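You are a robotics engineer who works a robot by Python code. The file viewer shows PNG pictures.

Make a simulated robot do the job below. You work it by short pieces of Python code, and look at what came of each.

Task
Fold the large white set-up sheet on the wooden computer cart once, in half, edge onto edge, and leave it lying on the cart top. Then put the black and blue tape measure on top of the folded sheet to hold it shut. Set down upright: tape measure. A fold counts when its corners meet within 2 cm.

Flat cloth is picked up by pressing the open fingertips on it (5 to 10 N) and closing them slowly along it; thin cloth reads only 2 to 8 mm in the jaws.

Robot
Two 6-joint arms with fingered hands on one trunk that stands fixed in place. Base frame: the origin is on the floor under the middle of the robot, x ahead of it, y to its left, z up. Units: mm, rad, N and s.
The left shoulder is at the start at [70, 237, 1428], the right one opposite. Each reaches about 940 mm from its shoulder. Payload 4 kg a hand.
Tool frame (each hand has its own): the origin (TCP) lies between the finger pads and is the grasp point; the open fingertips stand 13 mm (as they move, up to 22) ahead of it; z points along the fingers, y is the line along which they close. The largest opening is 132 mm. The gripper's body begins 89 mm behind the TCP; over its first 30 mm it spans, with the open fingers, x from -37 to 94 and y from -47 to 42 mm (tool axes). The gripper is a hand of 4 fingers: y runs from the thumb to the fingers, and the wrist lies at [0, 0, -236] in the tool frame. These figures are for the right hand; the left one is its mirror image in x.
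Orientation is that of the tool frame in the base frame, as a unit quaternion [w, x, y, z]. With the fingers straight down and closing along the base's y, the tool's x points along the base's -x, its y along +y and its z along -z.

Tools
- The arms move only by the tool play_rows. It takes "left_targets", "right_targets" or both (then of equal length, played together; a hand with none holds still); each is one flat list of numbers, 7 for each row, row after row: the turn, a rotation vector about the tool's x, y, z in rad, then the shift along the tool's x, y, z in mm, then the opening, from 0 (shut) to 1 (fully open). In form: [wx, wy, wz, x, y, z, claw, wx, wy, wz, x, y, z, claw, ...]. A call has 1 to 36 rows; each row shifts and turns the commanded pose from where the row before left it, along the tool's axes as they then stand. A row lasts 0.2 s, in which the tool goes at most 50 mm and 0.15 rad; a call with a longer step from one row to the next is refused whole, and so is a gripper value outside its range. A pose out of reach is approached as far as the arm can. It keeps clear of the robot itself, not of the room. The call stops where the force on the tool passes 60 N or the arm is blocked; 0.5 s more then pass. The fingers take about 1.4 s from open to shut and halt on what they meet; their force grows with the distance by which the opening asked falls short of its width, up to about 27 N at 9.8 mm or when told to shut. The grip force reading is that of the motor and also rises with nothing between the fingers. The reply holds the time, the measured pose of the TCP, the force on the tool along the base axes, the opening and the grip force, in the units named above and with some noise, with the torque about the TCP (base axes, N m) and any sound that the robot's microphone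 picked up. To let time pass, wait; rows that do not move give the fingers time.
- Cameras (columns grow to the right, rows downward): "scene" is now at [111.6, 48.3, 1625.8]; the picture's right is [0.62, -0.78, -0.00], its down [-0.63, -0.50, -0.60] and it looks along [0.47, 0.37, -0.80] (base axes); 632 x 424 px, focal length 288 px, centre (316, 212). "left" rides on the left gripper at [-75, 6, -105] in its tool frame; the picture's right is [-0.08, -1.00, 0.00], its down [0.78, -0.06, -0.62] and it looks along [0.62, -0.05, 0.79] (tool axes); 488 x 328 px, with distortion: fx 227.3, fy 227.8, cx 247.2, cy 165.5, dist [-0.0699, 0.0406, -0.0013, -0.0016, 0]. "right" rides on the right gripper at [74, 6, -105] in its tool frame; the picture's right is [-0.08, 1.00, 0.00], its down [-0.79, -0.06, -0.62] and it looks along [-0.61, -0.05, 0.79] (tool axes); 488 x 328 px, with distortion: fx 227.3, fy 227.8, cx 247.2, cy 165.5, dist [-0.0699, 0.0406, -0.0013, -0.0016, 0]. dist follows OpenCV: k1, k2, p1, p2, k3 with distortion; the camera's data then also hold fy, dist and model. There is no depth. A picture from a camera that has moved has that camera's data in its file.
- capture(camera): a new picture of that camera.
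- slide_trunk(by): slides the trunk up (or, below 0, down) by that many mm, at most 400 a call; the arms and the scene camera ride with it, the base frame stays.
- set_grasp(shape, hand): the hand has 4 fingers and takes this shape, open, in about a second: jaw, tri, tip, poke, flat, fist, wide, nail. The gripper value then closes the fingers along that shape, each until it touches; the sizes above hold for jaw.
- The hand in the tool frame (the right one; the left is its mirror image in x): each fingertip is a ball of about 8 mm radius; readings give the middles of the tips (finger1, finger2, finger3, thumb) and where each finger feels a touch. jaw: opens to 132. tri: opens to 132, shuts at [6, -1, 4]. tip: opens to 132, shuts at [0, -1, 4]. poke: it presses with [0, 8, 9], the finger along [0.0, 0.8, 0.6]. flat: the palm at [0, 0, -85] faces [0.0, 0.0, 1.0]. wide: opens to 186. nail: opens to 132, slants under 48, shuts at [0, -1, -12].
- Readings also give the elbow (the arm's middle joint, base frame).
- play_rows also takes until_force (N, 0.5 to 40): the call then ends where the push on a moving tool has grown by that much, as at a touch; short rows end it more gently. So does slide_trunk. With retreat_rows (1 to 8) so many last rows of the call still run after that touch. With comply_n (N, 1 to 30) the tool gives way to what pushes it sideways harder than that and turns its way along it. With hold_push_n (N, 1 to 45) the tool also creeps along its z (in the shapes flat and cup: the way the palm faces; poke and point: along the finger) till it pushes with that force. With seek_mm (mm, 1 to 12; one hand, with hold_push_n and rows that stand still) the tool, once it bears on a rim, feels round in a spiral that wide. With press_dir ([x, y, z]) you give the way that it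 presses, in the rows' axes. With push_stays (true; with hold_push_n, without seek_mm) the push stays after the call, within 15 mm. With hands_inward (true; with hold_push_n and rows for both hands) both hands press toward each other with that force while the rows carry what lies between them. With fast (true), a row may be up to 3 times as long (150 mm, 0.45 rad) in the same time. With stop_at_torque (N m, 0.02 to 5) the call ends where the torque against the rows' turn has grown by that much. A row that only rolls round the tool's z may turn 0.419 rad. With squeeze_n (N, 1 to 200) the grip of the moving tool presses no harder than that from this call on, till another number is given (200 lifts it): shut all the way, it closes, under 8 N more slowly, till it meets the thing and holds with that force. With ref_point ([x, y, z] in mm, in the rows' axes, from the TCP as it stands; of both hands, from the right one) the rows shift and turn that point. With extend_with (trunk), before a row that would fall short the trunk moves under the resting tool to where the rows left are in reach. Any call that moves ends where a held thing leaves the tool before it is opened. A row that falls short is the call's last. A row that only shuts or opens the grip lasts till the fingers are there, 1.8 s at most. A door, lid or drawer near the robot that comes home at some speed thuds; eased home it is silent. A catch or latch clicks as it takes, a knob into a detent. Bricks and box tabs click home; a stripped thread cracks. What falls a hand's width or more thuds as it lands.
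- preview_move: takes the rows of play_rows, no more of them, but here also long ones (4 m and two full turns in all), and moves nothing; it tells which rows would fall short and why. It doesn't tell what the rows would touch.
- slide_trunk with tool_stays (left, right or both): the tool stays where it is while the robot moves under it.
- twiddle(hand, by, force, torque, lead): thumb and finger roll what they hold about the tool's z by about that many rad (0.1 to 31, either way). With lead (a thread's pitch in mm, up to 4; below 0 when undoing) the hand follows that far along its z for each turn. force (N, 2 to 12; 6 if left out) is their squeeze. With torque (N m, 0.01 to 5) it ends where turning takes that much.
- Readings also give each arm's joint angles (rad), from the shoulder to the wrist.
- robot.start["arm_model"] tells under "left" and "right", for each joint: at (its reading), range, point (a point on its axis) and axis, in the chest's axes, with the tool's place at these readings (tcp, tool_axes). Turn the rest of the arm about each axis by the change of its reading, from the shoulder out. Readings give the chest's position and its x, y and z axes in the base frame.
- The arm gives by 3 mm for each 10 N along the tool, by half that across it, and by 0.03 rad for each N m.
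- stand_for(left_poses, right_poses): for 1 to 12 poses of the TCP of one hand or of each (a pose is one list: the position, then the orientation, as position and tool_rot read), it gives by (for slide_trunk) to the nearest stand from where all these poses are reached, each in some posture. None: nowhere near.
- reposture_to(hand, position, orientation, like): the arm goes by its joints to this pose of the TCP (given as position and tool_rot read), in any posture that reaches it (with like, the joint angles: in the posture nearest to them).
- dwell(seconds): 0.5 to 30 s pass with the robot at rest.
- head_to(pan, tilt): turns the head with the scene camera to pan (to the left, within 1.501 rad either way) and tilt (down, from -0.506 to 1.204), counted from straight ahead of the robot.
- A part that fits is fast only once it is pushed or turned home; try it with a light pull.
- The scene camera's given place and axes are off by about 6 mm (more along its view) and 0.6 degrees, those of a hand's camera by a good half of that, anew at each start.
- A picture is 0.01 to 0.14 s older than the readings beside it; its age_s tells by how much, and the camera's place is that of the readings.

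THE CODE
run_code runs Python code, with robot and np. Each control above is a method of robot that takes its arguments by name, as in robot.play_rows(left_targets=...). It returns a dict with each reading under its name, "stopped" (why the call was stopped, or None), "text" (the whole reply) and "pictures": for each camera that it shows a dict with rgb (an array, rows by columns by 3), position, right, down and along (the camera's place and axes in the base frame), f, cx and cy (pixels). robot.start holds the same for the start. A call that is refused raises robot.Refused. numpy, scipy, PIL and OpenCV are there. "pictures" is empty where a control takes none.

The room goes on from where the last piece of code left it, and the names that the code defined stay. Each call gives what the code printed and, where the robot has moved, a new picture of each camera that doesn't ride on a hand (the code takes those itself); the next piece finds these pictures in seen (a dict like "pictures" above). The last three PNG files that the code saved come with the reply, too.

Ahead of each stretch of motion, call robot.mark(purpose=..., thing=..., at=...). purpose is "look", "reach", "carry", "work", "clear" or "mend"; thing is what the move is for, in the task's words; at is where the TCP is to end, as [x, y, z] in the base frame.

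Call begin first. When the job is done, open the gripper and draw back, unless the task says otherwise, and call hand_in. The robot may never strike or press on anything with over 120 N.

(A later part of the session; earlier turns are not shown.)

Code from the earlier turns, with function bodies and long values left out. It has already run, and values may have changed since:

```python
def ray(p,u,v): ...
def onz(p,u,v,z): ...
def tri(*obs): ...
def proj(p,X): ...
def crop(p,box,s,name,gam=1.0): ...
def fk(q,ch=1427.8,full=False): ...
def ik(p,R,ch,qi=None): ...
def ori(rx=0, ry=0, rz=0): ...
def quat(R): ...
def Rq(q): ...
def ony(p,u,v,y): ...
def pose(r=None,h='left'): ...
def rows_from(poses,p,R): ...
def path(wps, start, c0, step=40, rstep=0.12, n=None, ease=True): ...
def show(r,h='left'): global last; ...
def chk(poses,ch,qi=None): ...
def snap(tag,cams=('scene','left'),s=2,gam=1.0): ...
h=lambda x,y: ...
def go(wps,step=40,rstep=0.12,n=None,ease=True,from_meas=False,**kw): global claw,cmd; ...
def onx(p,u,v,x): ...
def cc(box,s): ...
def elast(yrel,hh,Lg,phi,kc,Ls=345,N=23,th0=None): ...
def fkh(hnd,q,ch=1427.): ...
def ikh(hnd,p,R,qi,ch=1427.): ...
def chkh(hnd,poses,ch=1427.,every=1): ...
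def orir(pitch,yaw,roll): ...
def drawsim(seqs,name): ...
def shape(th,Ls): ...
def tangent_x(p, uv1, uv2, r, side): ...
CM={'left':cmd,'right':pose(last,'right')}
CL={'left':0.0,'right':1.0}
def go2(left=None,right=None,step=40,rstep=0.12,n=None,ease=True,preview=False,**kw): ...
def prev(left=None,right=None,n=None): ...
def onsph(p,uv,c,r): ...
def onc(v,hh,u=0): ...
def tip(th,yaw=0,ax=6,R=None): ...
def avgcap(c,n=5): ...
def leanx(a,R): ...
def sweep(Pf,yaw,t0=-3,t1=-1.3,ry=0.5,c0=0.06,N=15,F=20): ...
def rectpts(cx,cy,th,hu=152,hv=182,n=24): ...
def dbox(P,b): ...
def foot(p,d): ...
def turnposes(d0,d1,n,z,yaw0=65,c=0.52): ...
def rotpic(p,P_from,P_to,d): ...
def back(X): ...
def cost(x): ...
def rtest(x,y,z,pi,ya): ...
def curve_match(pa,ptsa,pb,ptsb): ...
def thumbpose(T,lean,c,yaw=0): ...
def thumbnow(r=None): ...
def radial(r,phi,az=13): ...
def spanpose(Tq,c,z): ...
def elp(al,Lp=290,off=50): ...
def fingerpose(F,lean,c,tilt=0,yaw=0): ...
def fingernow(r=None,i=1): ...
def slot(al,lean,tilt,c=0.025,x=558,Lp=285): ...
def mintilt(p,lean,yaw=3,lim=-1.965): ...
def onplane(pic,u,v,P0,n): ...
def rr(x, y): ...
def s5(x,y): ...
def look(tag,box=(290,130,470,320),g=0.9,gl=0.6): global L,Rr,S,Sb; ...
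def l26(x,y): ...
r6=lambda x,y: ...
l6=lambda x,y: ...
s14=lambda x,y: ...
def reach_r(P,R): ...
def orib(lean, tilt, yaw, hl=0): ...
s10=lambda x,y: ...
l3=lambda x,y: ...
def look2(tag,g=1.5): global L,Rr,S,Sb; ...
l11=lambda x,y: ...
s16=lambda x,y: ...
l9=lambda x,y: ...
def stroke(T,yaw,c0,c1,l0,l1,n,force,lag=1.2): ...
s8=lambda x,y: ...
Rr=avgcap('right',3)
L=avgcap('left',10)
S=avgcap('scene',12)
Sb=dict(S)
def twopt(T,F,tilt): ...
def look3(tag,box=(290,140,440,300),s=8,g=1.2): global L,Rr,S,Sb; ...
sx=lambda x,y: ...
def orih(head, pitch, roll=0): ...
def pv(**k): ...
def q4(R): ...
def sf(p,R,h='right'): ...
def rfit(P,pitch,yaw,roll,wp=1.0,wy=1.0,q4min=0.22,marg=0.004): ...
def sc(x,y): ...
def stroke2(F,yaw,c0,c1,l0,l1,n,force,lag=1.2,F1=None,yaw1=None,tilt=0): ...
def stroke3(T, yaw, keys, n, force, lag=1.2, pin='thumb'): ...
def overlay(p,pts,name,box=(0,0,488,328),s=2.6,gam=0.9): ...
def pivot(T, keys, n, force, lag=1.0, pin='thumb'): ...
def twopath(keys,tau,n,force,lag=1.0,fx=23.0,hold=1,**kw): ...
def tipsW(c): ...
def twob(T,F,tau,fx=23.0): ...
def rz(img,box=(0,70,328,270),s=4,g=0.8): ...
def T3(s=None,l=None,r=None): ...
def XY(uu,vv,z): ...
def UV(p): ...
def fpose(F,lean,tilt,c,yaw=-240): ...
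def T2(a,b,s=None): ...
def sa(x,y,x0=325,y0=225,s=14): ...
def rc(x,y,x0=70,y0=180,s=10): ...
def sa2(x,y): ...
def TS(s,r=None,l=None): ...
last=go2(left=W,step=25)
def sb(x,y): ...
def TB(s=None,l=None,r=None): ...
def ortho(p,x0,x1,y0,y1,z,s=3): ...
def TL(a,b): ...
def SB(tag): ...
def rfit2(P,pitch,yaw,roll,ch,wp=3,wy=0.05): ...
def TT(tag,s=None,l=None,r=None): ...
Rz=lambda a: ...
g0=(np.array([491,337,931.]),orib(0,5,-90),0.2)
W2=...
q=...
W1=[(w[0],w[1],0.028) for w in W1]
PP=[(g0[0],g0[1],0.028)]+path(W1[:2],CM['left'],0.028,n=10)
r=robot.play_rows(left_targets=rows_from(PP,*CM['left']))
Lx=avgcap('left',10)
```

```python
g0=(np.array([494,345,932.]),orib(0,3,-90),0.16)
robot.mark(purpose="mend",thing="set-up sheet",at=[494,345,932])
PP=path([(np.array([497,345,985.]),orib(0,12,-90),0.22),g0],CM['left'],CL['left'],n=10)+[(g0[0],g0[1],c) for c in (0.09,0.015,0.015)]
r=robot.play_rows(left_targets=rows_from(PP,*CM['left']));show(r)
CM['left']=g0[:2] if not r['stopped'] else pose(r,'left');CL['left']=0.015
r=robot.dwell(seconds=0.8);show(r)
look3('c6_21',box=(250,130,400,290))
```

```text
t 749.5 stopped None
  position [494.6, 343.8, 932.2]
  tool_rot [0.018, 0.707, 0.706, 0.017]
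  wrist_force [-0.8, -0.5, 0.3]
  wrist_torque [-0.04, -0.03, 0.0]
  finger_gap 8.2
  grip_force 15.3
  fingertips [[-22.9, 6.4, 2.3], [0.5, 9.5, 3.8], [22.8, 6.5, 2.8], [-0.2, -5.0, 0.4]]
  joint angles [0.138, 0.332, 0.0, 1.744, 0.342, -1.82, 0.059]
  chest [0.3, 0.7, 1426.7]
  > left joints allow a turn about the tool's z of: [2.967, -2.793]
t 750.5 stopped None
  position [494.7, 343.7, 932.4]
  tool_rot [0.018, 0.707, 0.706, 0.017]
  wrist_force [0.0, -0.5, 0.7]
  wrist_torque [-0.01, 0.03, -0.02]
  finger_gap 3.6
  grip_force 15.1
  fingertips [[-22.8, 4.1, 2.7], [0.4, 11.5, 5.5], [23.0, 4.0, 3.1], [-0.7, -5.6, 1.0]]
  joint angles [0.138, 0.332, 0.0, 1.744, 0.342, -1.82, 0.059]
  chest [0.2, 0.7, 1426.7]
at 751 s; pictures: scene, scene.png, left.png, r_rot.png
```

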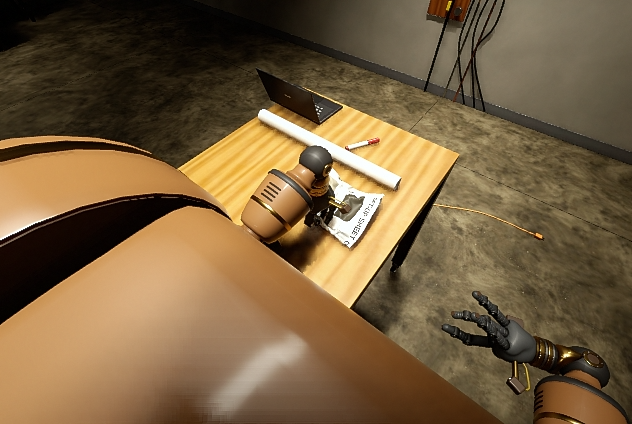

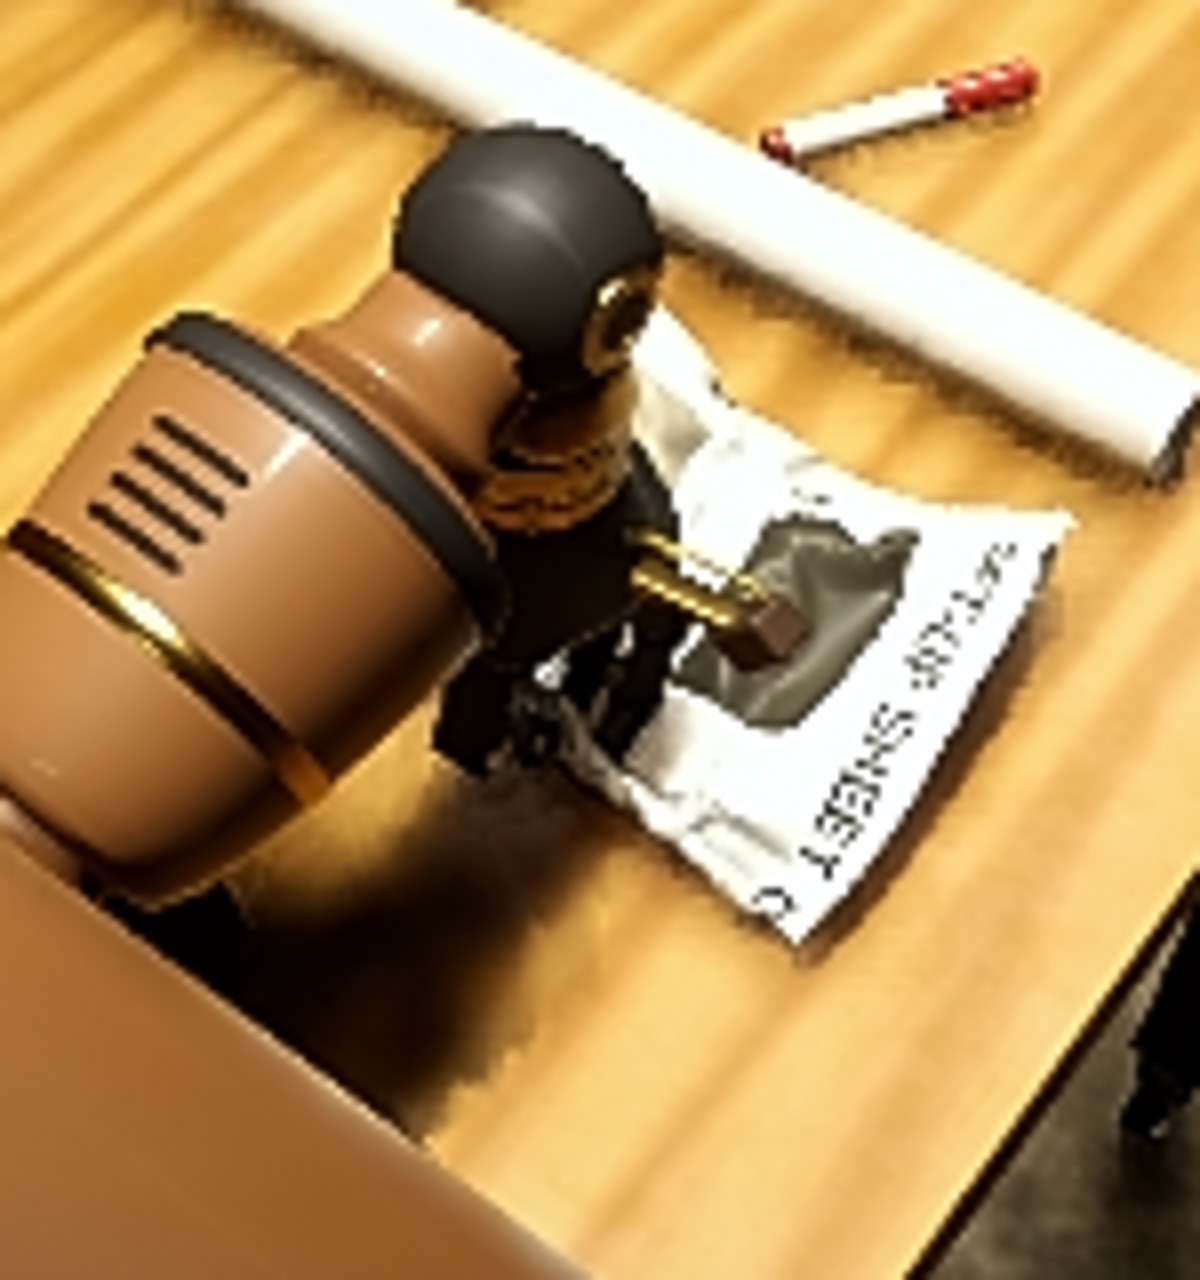

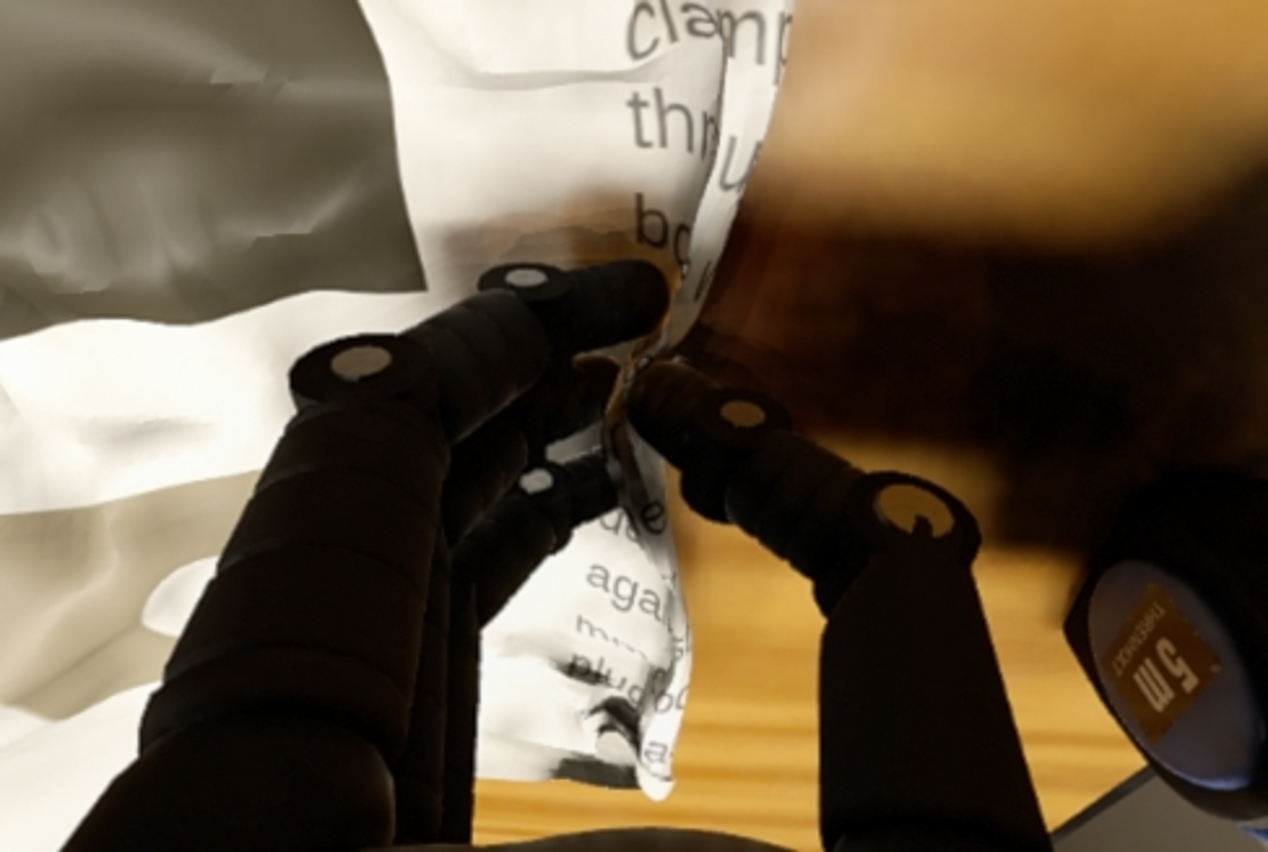

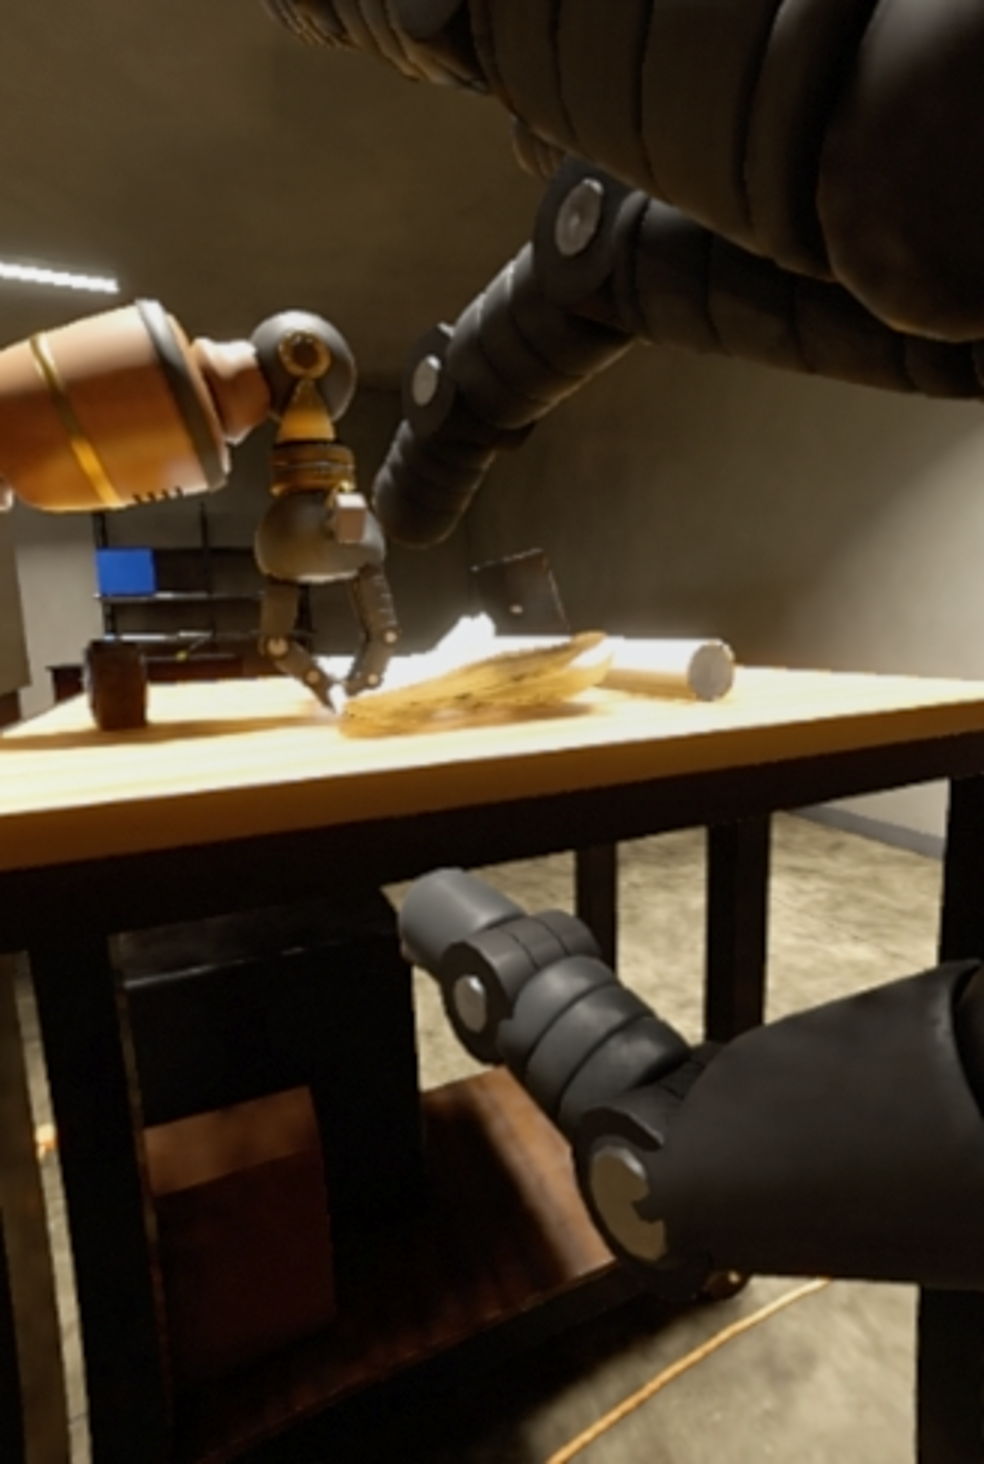

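```python
robot.mark(purpose="work",thing="set-up sheet",at=[528,348,1075])
cg=0.015
U1=[(np.array([500,345,985.]),orib(0,14,-90),cg),(np.array([522,348,1075.]),orib(0,36,-90),cg)]
r=go2(left=U1,n=10)
look3('c6_22',box=(250,110,400,270))
```

```text
t 753.0 stopped None
  position [524.1, 347.6, 1074.8]
  tool_rot [0.22, 0.671, 0.674, 0.218]
  wrist_force [0.3, 0.6, 0.2]
  wrist_torque [0.0, 0.01, 0.03]
  finger_gap 1.7
  grip_force 14.8
  fingertips [[-22.9, 1.8, 2.8], [-0.5, 11.8, 6.5], [23.3, 2.3, 2.8], [-0.9, -5.4, 1.1]]
  joint angles [-0.066, 0.67, 0.0, 2.217, 0.503, -1.421, 0.393]
  chest [0.1, 0.9, 1426.7]
  > left joints allow a turn about the tool's z of: [3.316, -2.618]
at 753 s; pictures: scene, scene.png, left.png, r_rot.png
```

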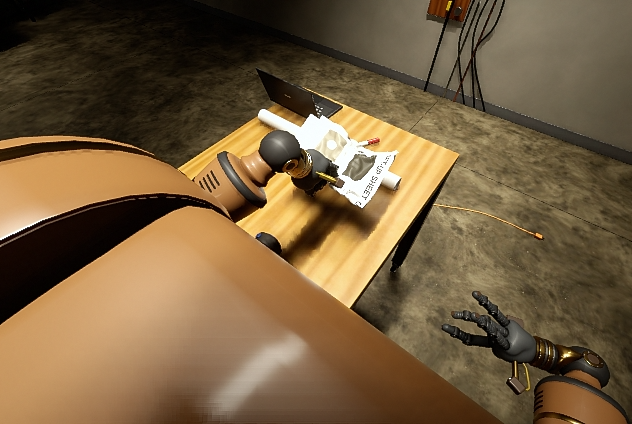

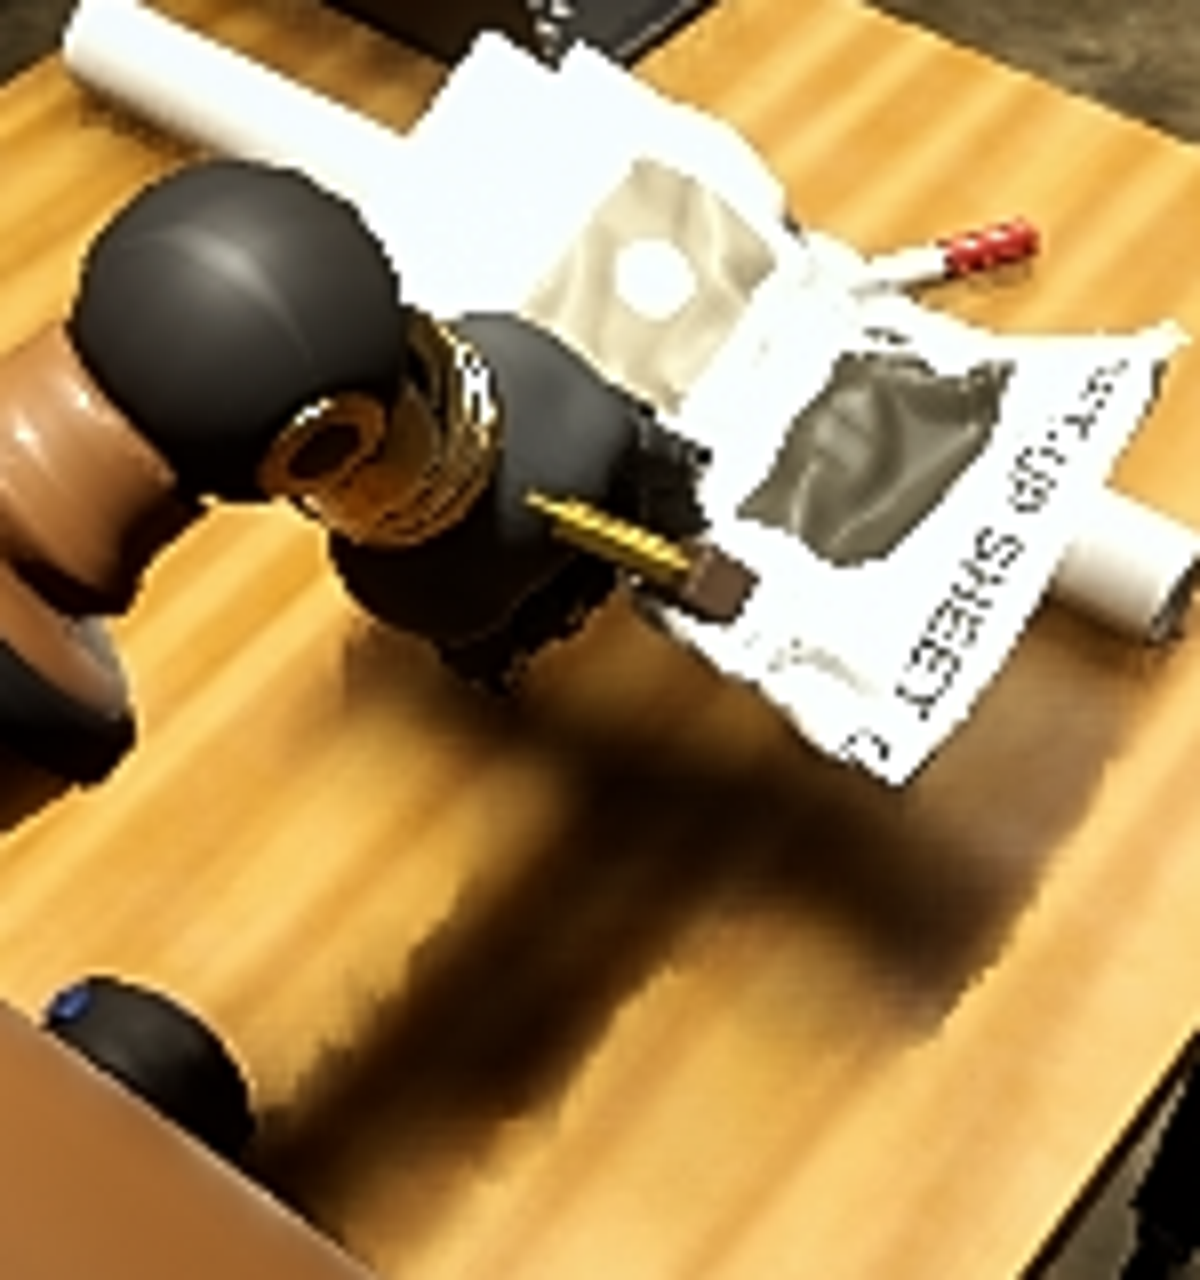

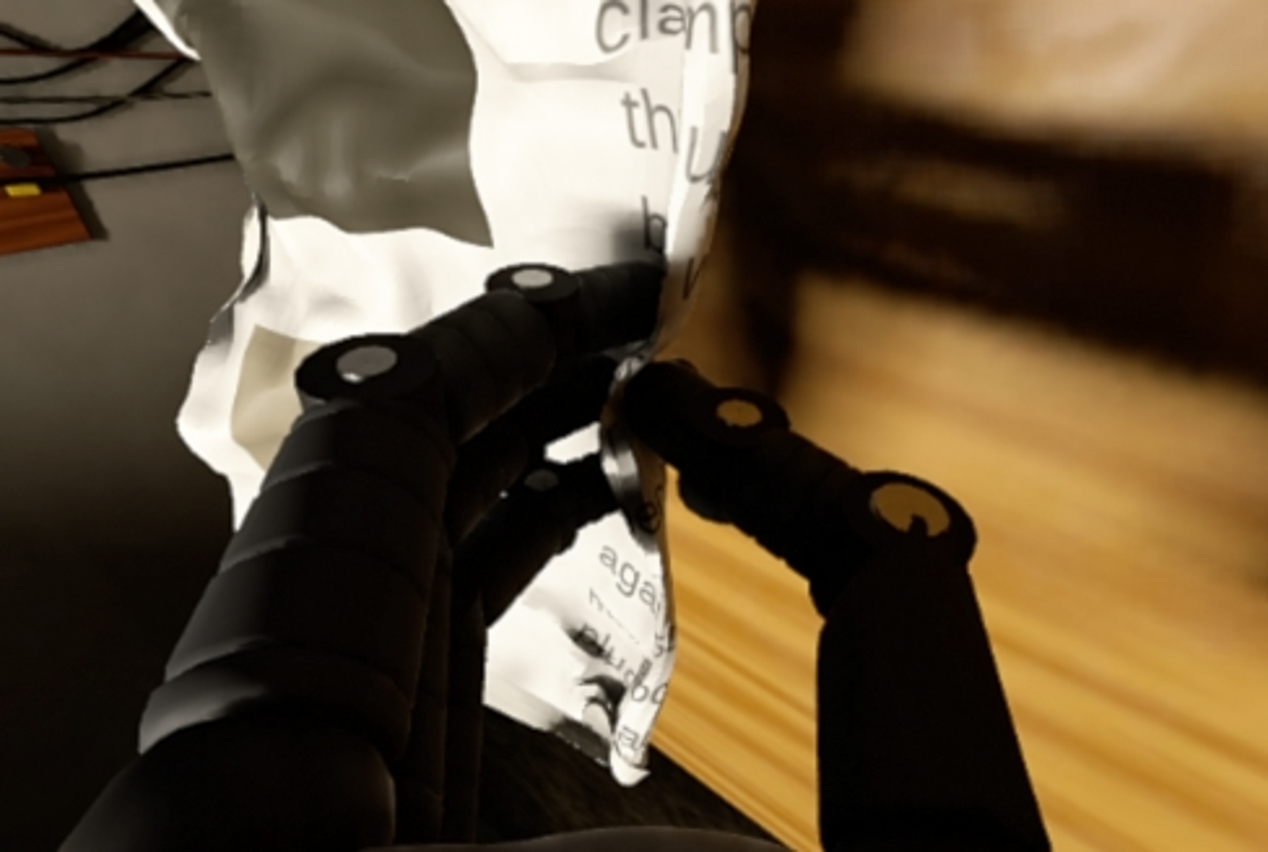

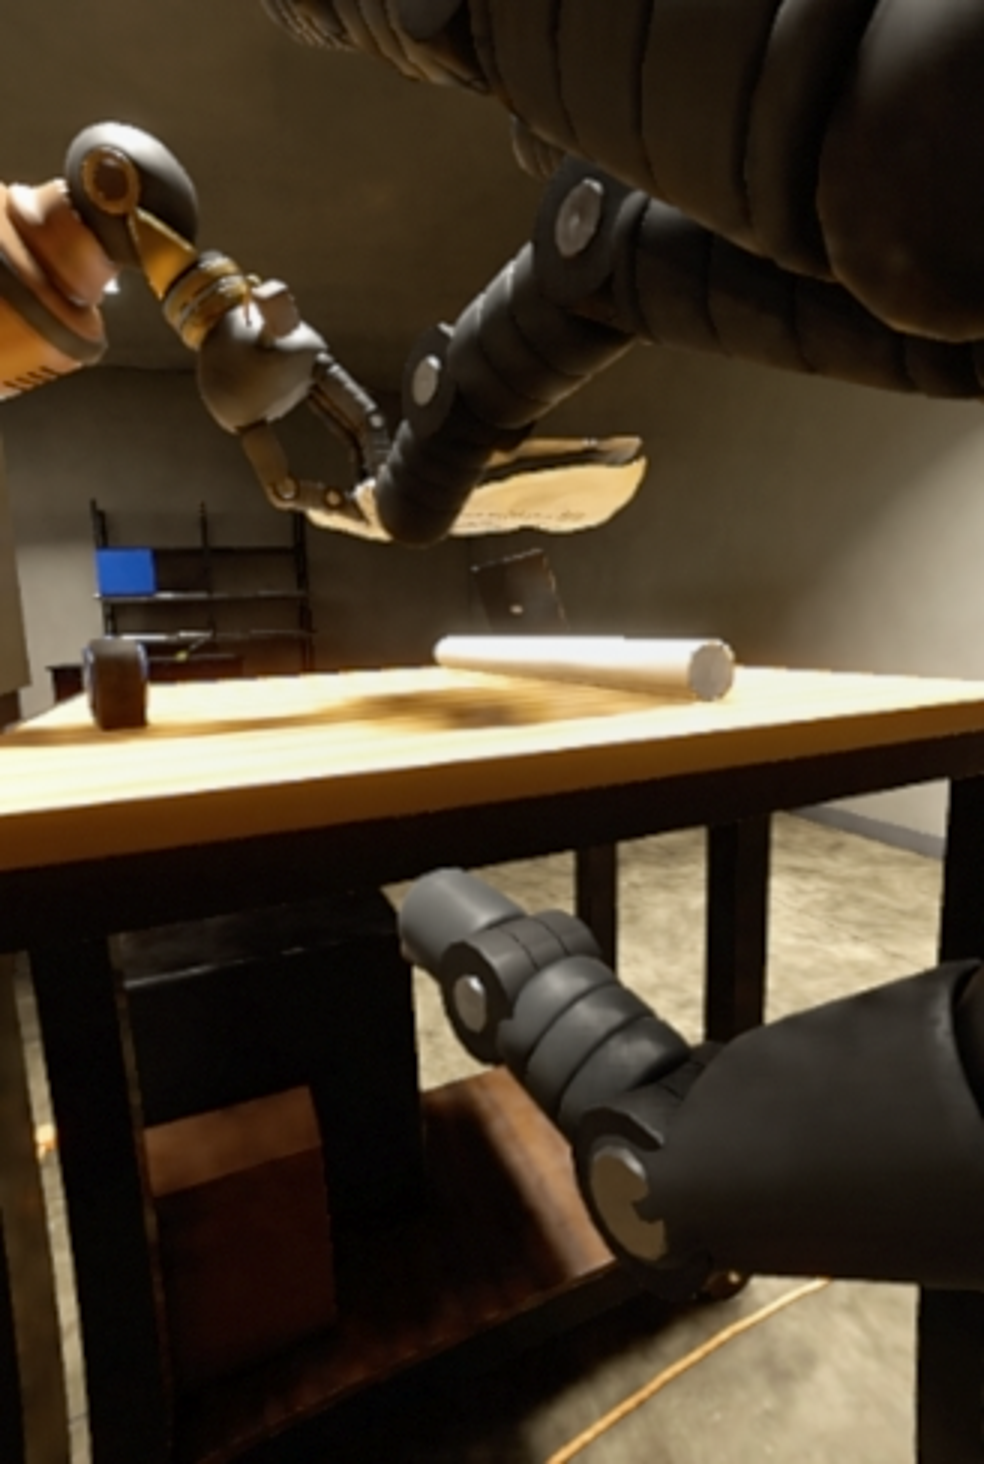

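```python
U2=[(np.array([552,365,1135.]),orib(0,58,-90)@Rz(18),cg),(np.array([580,410,1165.]),orib(0,74,-90)@Rz(95),cg),(np.array([600,470,1170.]),orib(0,84,-90)@Rz(180),cg)]
PP=go2(left=U2,n=30,preview=True)
robot.mark(purpose="work",thing="set-up sheet",at=[600,470,1170])
t=robot.preview_move(left_targets=rows_from(PP['left'],*CM['left']))['text']
if 'every row is in reach' in t:
    r=go2(left=U2,n=30)
    look3('c6_23',box=(220,90,370,250))
```

```text
30 rows every row is in reach
left fingertips at the last pose, as now bent (base frame): [[603.0, 493.0, 1168.0], [606.0, 470.0, 1159.0], [604.0, 447.0, 1167.0], [602.0, 470.0, 1176.0]]
t 759.8 stopped None
  position [600.6, 470.0, 1171.1]
  tool_rot [-0.473, 0.527, -0.526, 0.471]
  wrist_force [0.1, -0.3, 0.0]
  wrist_torque [0.02, 0.01, 0.01]
  finger_gap 0.4
  grip_force 15.0
  fingertips [[-23.2, 0.7, 2.6], [-0.5, 11.8, 6.5], [22.2, 2.3, 3.6], [-0.9, -5.4, 1.1]]
  joint angles [-0.37, 1.131, 0.0, 1.963, -0.717, -0.367, -1.34]
  chest [0.1, 0.8, 1426.7]
  > left joints allow a turn about the tool's z of: [1.571, -4.363]
at 760 s; pictures: scene, scene.png, left.png, r_rot.png
```

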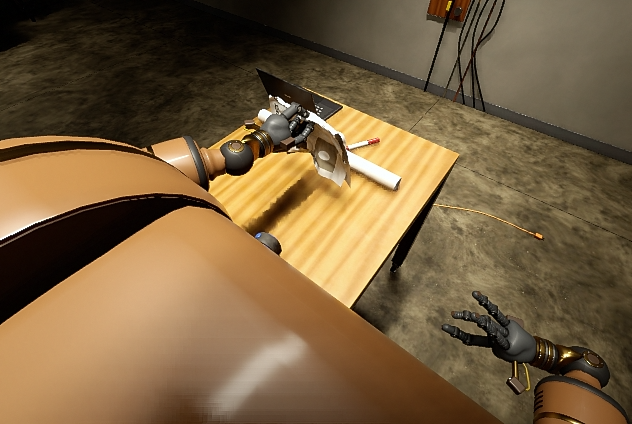

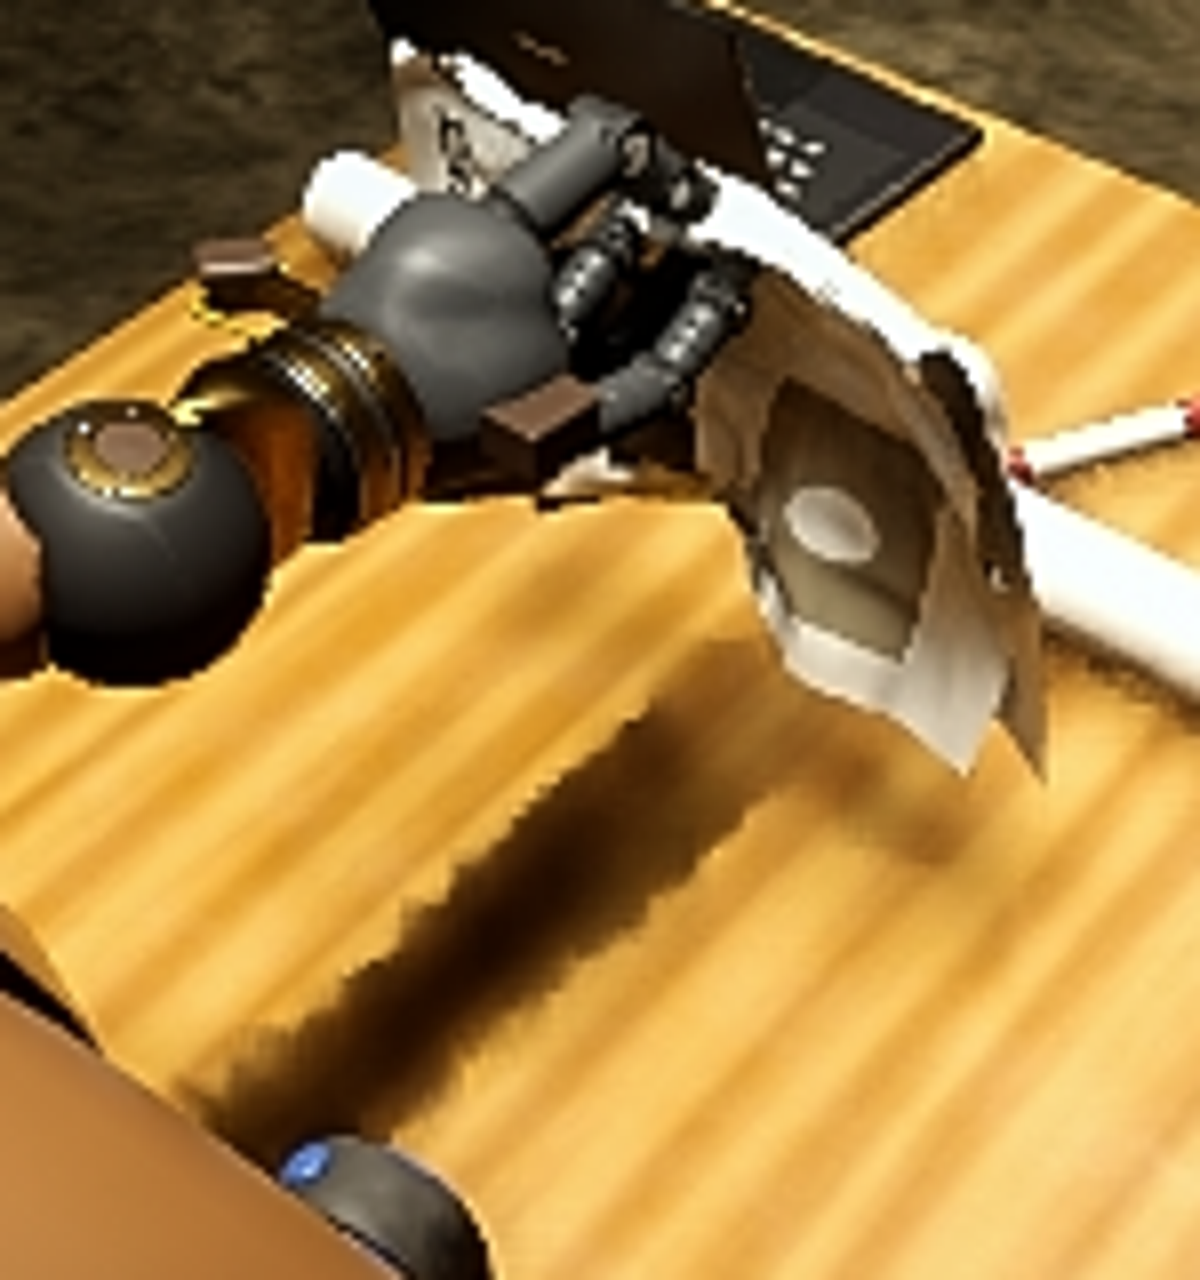

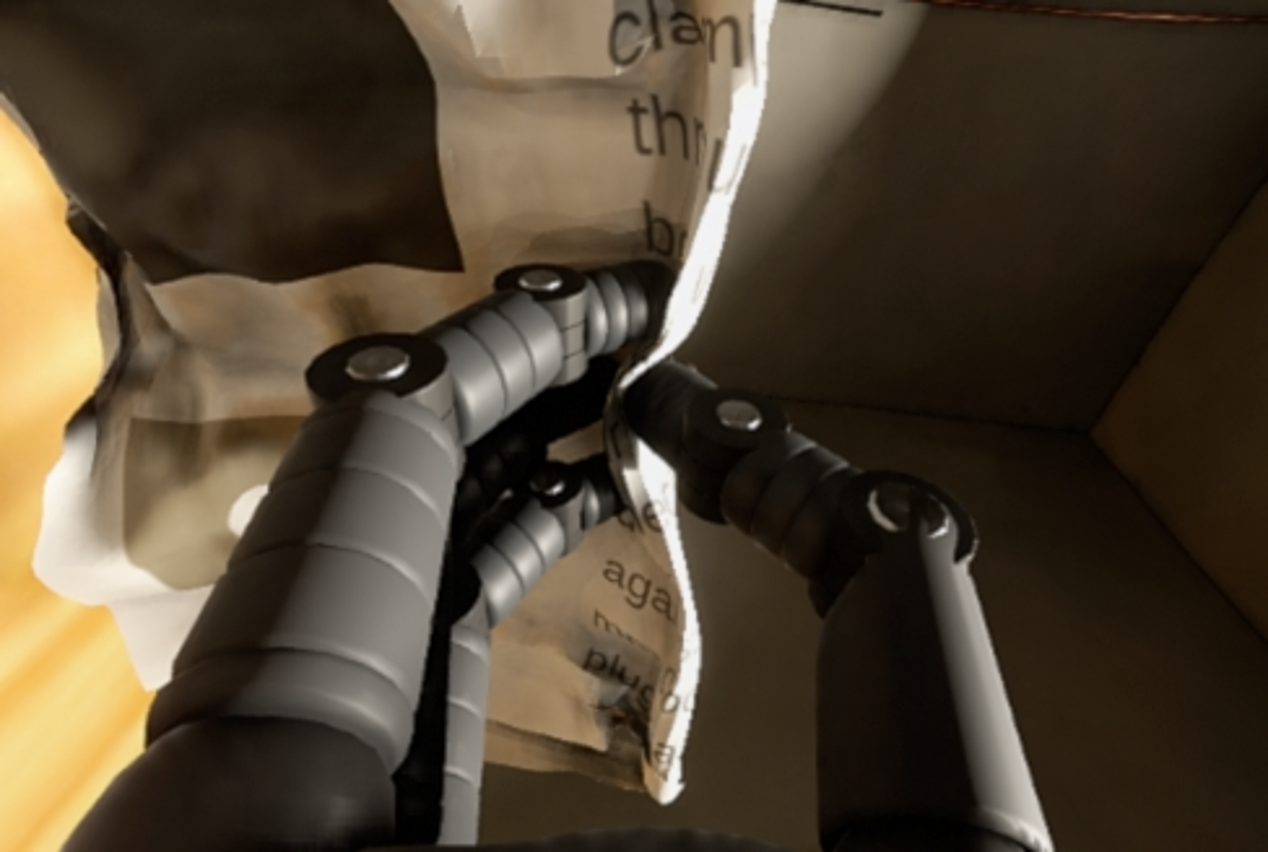

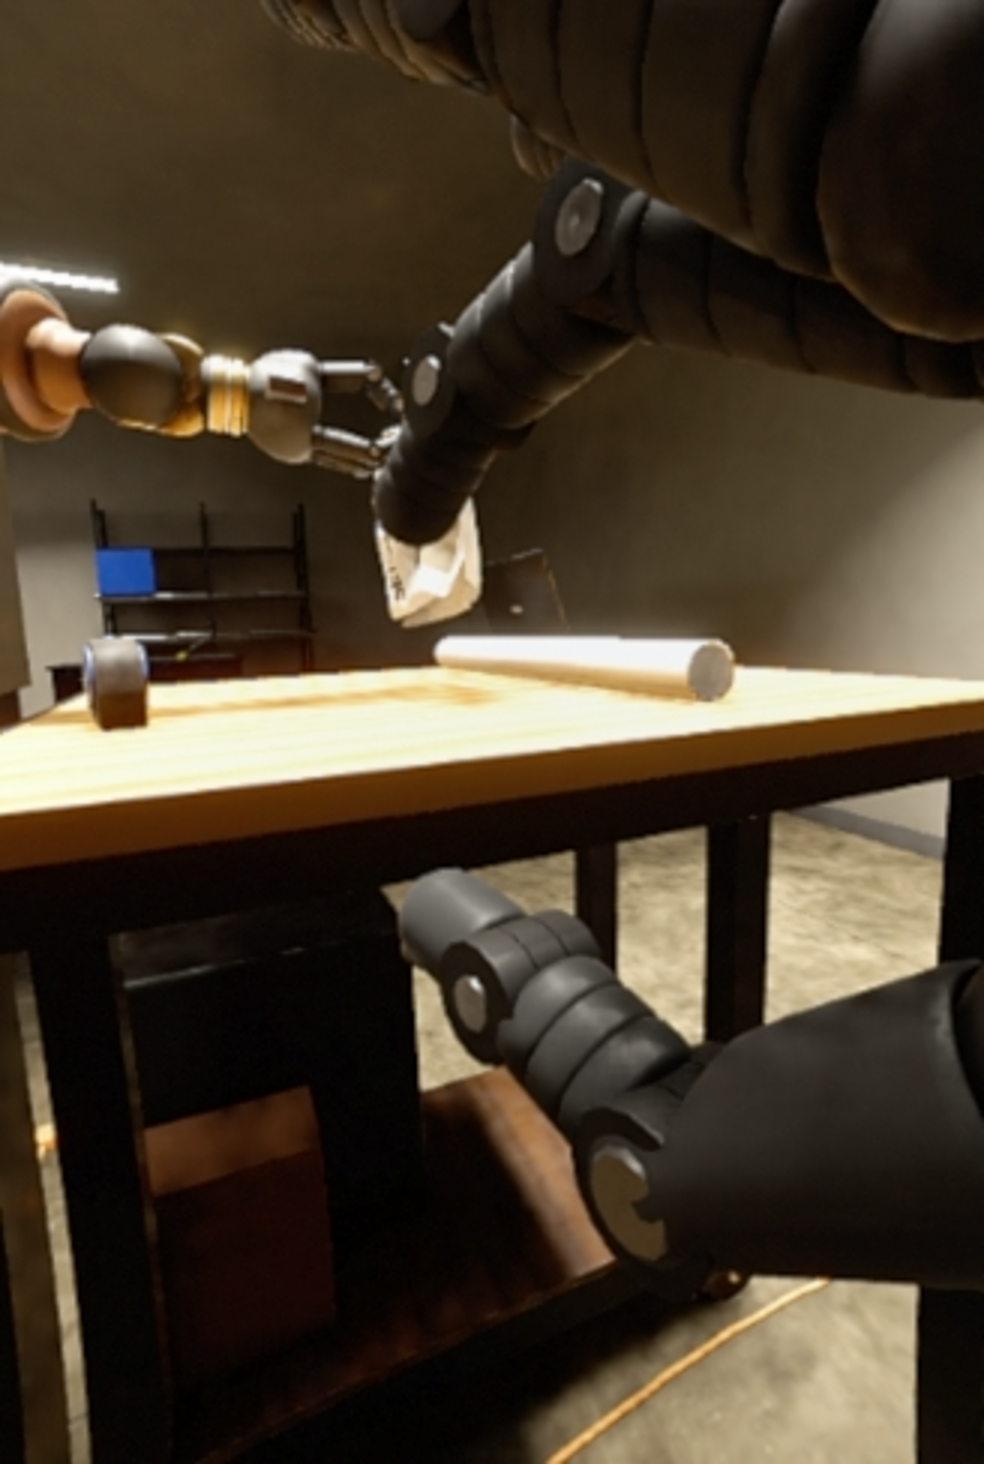

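```python
sc=lambda x,y:(220+x/8-0.5,90+y/8-0.5)
print('Bfar',tri((Sb,*sc(1045,785)),(L,*l26(150,690))))
print('lrA',tri((Sb,*sc(900,665)),(L,*l26(122,555))),'lrC',tri((Sb,*sc(757,555)),(L,*l26(123,418))))
print('low',[onz(Rr,*rr(405,628),z).round(0) for z in (985,990,995)],[onz(Rr,*rr(470,612),z).round(0) for z in (990,995,1000)])
rz(Rr,(110,150,180,220),14,1.2).save('r_rot.png')
q=np.array(last['left_joint angles'])
for p,tau in [((600,495,1150),100),((590,515,1100),108),((540,525,1060),104),((490,525,1015),92),((462,525,985),78)]:
    R=orib(0,tau,-90)@Rz(180);q,e=ikh('left',np.array(p,float),R,q);print(p,q.round(2),round(e,1),'wrist',(np.array(p)-236*R[:,2]).round(0))
```

```text
Bfar (array([598.6 , 315.57, 996.57]), [np.float64(9.936628963517705), np.float64(9.936628963517688)])
lrA (array([ 606.99,  385.67, 1009.97]), [np.float64(7.433895862816853), np.float64(7.4338958628169625)]) lrC (array([ 602.87,  446.4 , 1037.94]), [np.float64(2.700967959011982), np.float64(2.700967959011884)])
low [array([618., 606., 985.]), array([ 935., 1744.,  990.]), array([1251., 2883.,  995.])] [array([525., 143., 990.]), array([600., 340., 995.]), array([ 676.,  537., 1000.])]
(600, 495, 1150) [-0.28  0.86  0.    1.71 -2.02 -0.38 -0.29] 0.0 wrist [ 368.  495. 1109.]
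(590, 515, 1100) [-0.19  0.69  0.    1.43 -2.59 -0.62  0.16] 0.0 wrist [ 366.  515. 1027.]
(540, 525, 1060) [-0.33  0.73  0.    1.44 -2.52 -0.68  0.14] 0.0 wrist [ 311.  525. 1003.]
(490, 525, 1015) [-0.53  0.82  0.    1.56 -2.34 -0.58  0.02] 0.0 wrist [ 254.  525. 1007.]
(462, 525, 985) [-0.69  0.96  0.    1.68 -1.98 -0.42 -0.22] 0.0 wrist [ 231.  525. 1034.]
at 760 s; pictures: r_rot.png
```

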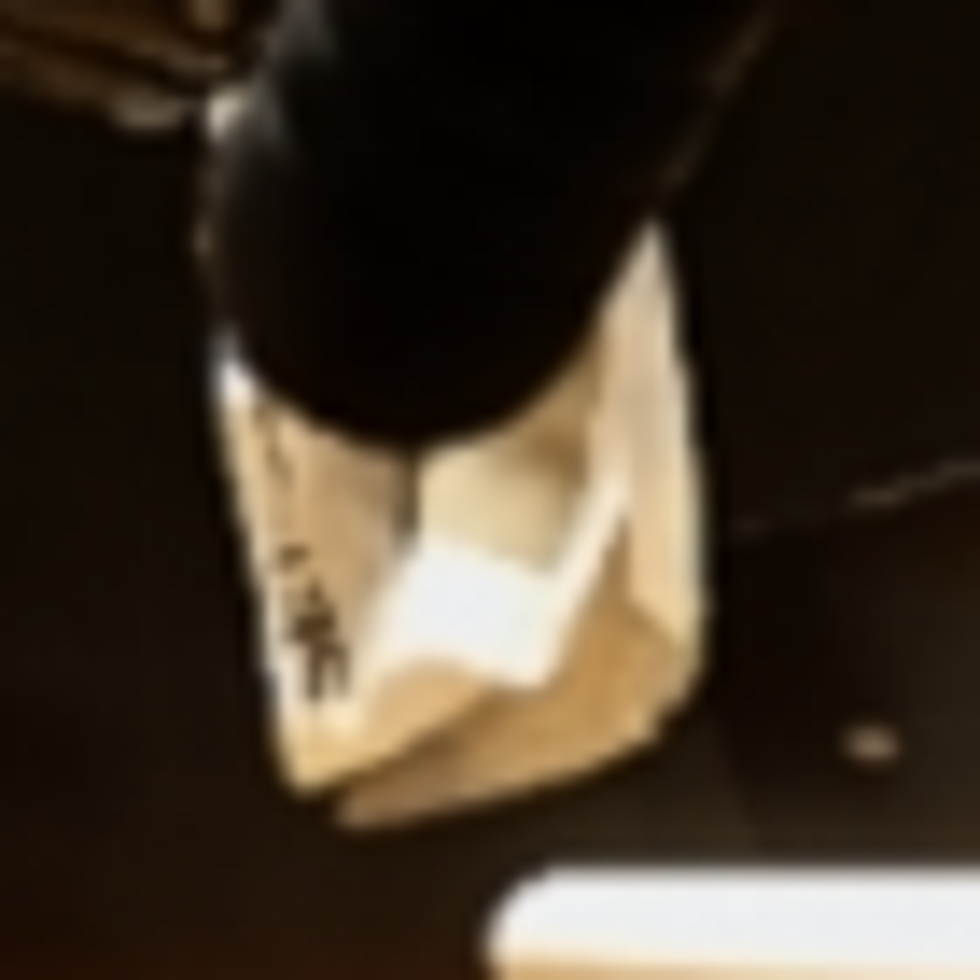

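```python
RF=lambda tau:orib(0,tau,-90)@Rz(180)
D1=[(np.array([598,500,1145.]),RF(102),cg),(np.array([590,520,1098.]),RF(112),cg),(np.array([562,522,1072.]),RF(112),cg)]
PP=path(D1,CM['left'],cg,n=12)
t=robot.preview_move(left_targets=rows_from(PP,*CM['left']))['text'];print(t[:200])
robot.mark(purpose="carry",thing="set-up sheet",at=[475,525,975])
if 'every row is in reach' in t:
    r=go2(left=D1,n=12)
    look3('c6_24',box=(230,110,380,270))
    rz(Rr,(20,150,200,260),7,1.2).save('r_rot.png')
```

```text
every row is in reach
left fingertips at the last pose, as now bent (base frame): [[565.0, 545.0, 1073.0], [572.0, 522.0, 1065.0], [566.0, 499.0, 1072.0], [561.0, 522.0, 1078.0]]
t 762.6 stopped None
  position [564.2, 520.6, 1073.3]
  tool_rot [0.587, -0.397, 0.396, -0.584]
  wrist_force [0.5, 0.2, 0.5]
  wrist_torque [-0.02, 0.04, 0.01]
  finger_gap 0.3
  grip_force 15.2
  fingertips [[-23.2, 0.7, 2.6], [-0.5, 11.8, 6.5], [23.3, 0.5, 2.6], [-0.9, -5.4, 1.1]]
  joint angles [-0.194, 0.639, 0.0, 1.316, -2.663, -0.792, 0.206]
  chest [0.2, 0.8, 1426.7]
  > left joints allow a turn about the tool's z of: [3.142, -2.793]
at 763 s; pictures: scene, scene.png, left.png, r_rot.png
```

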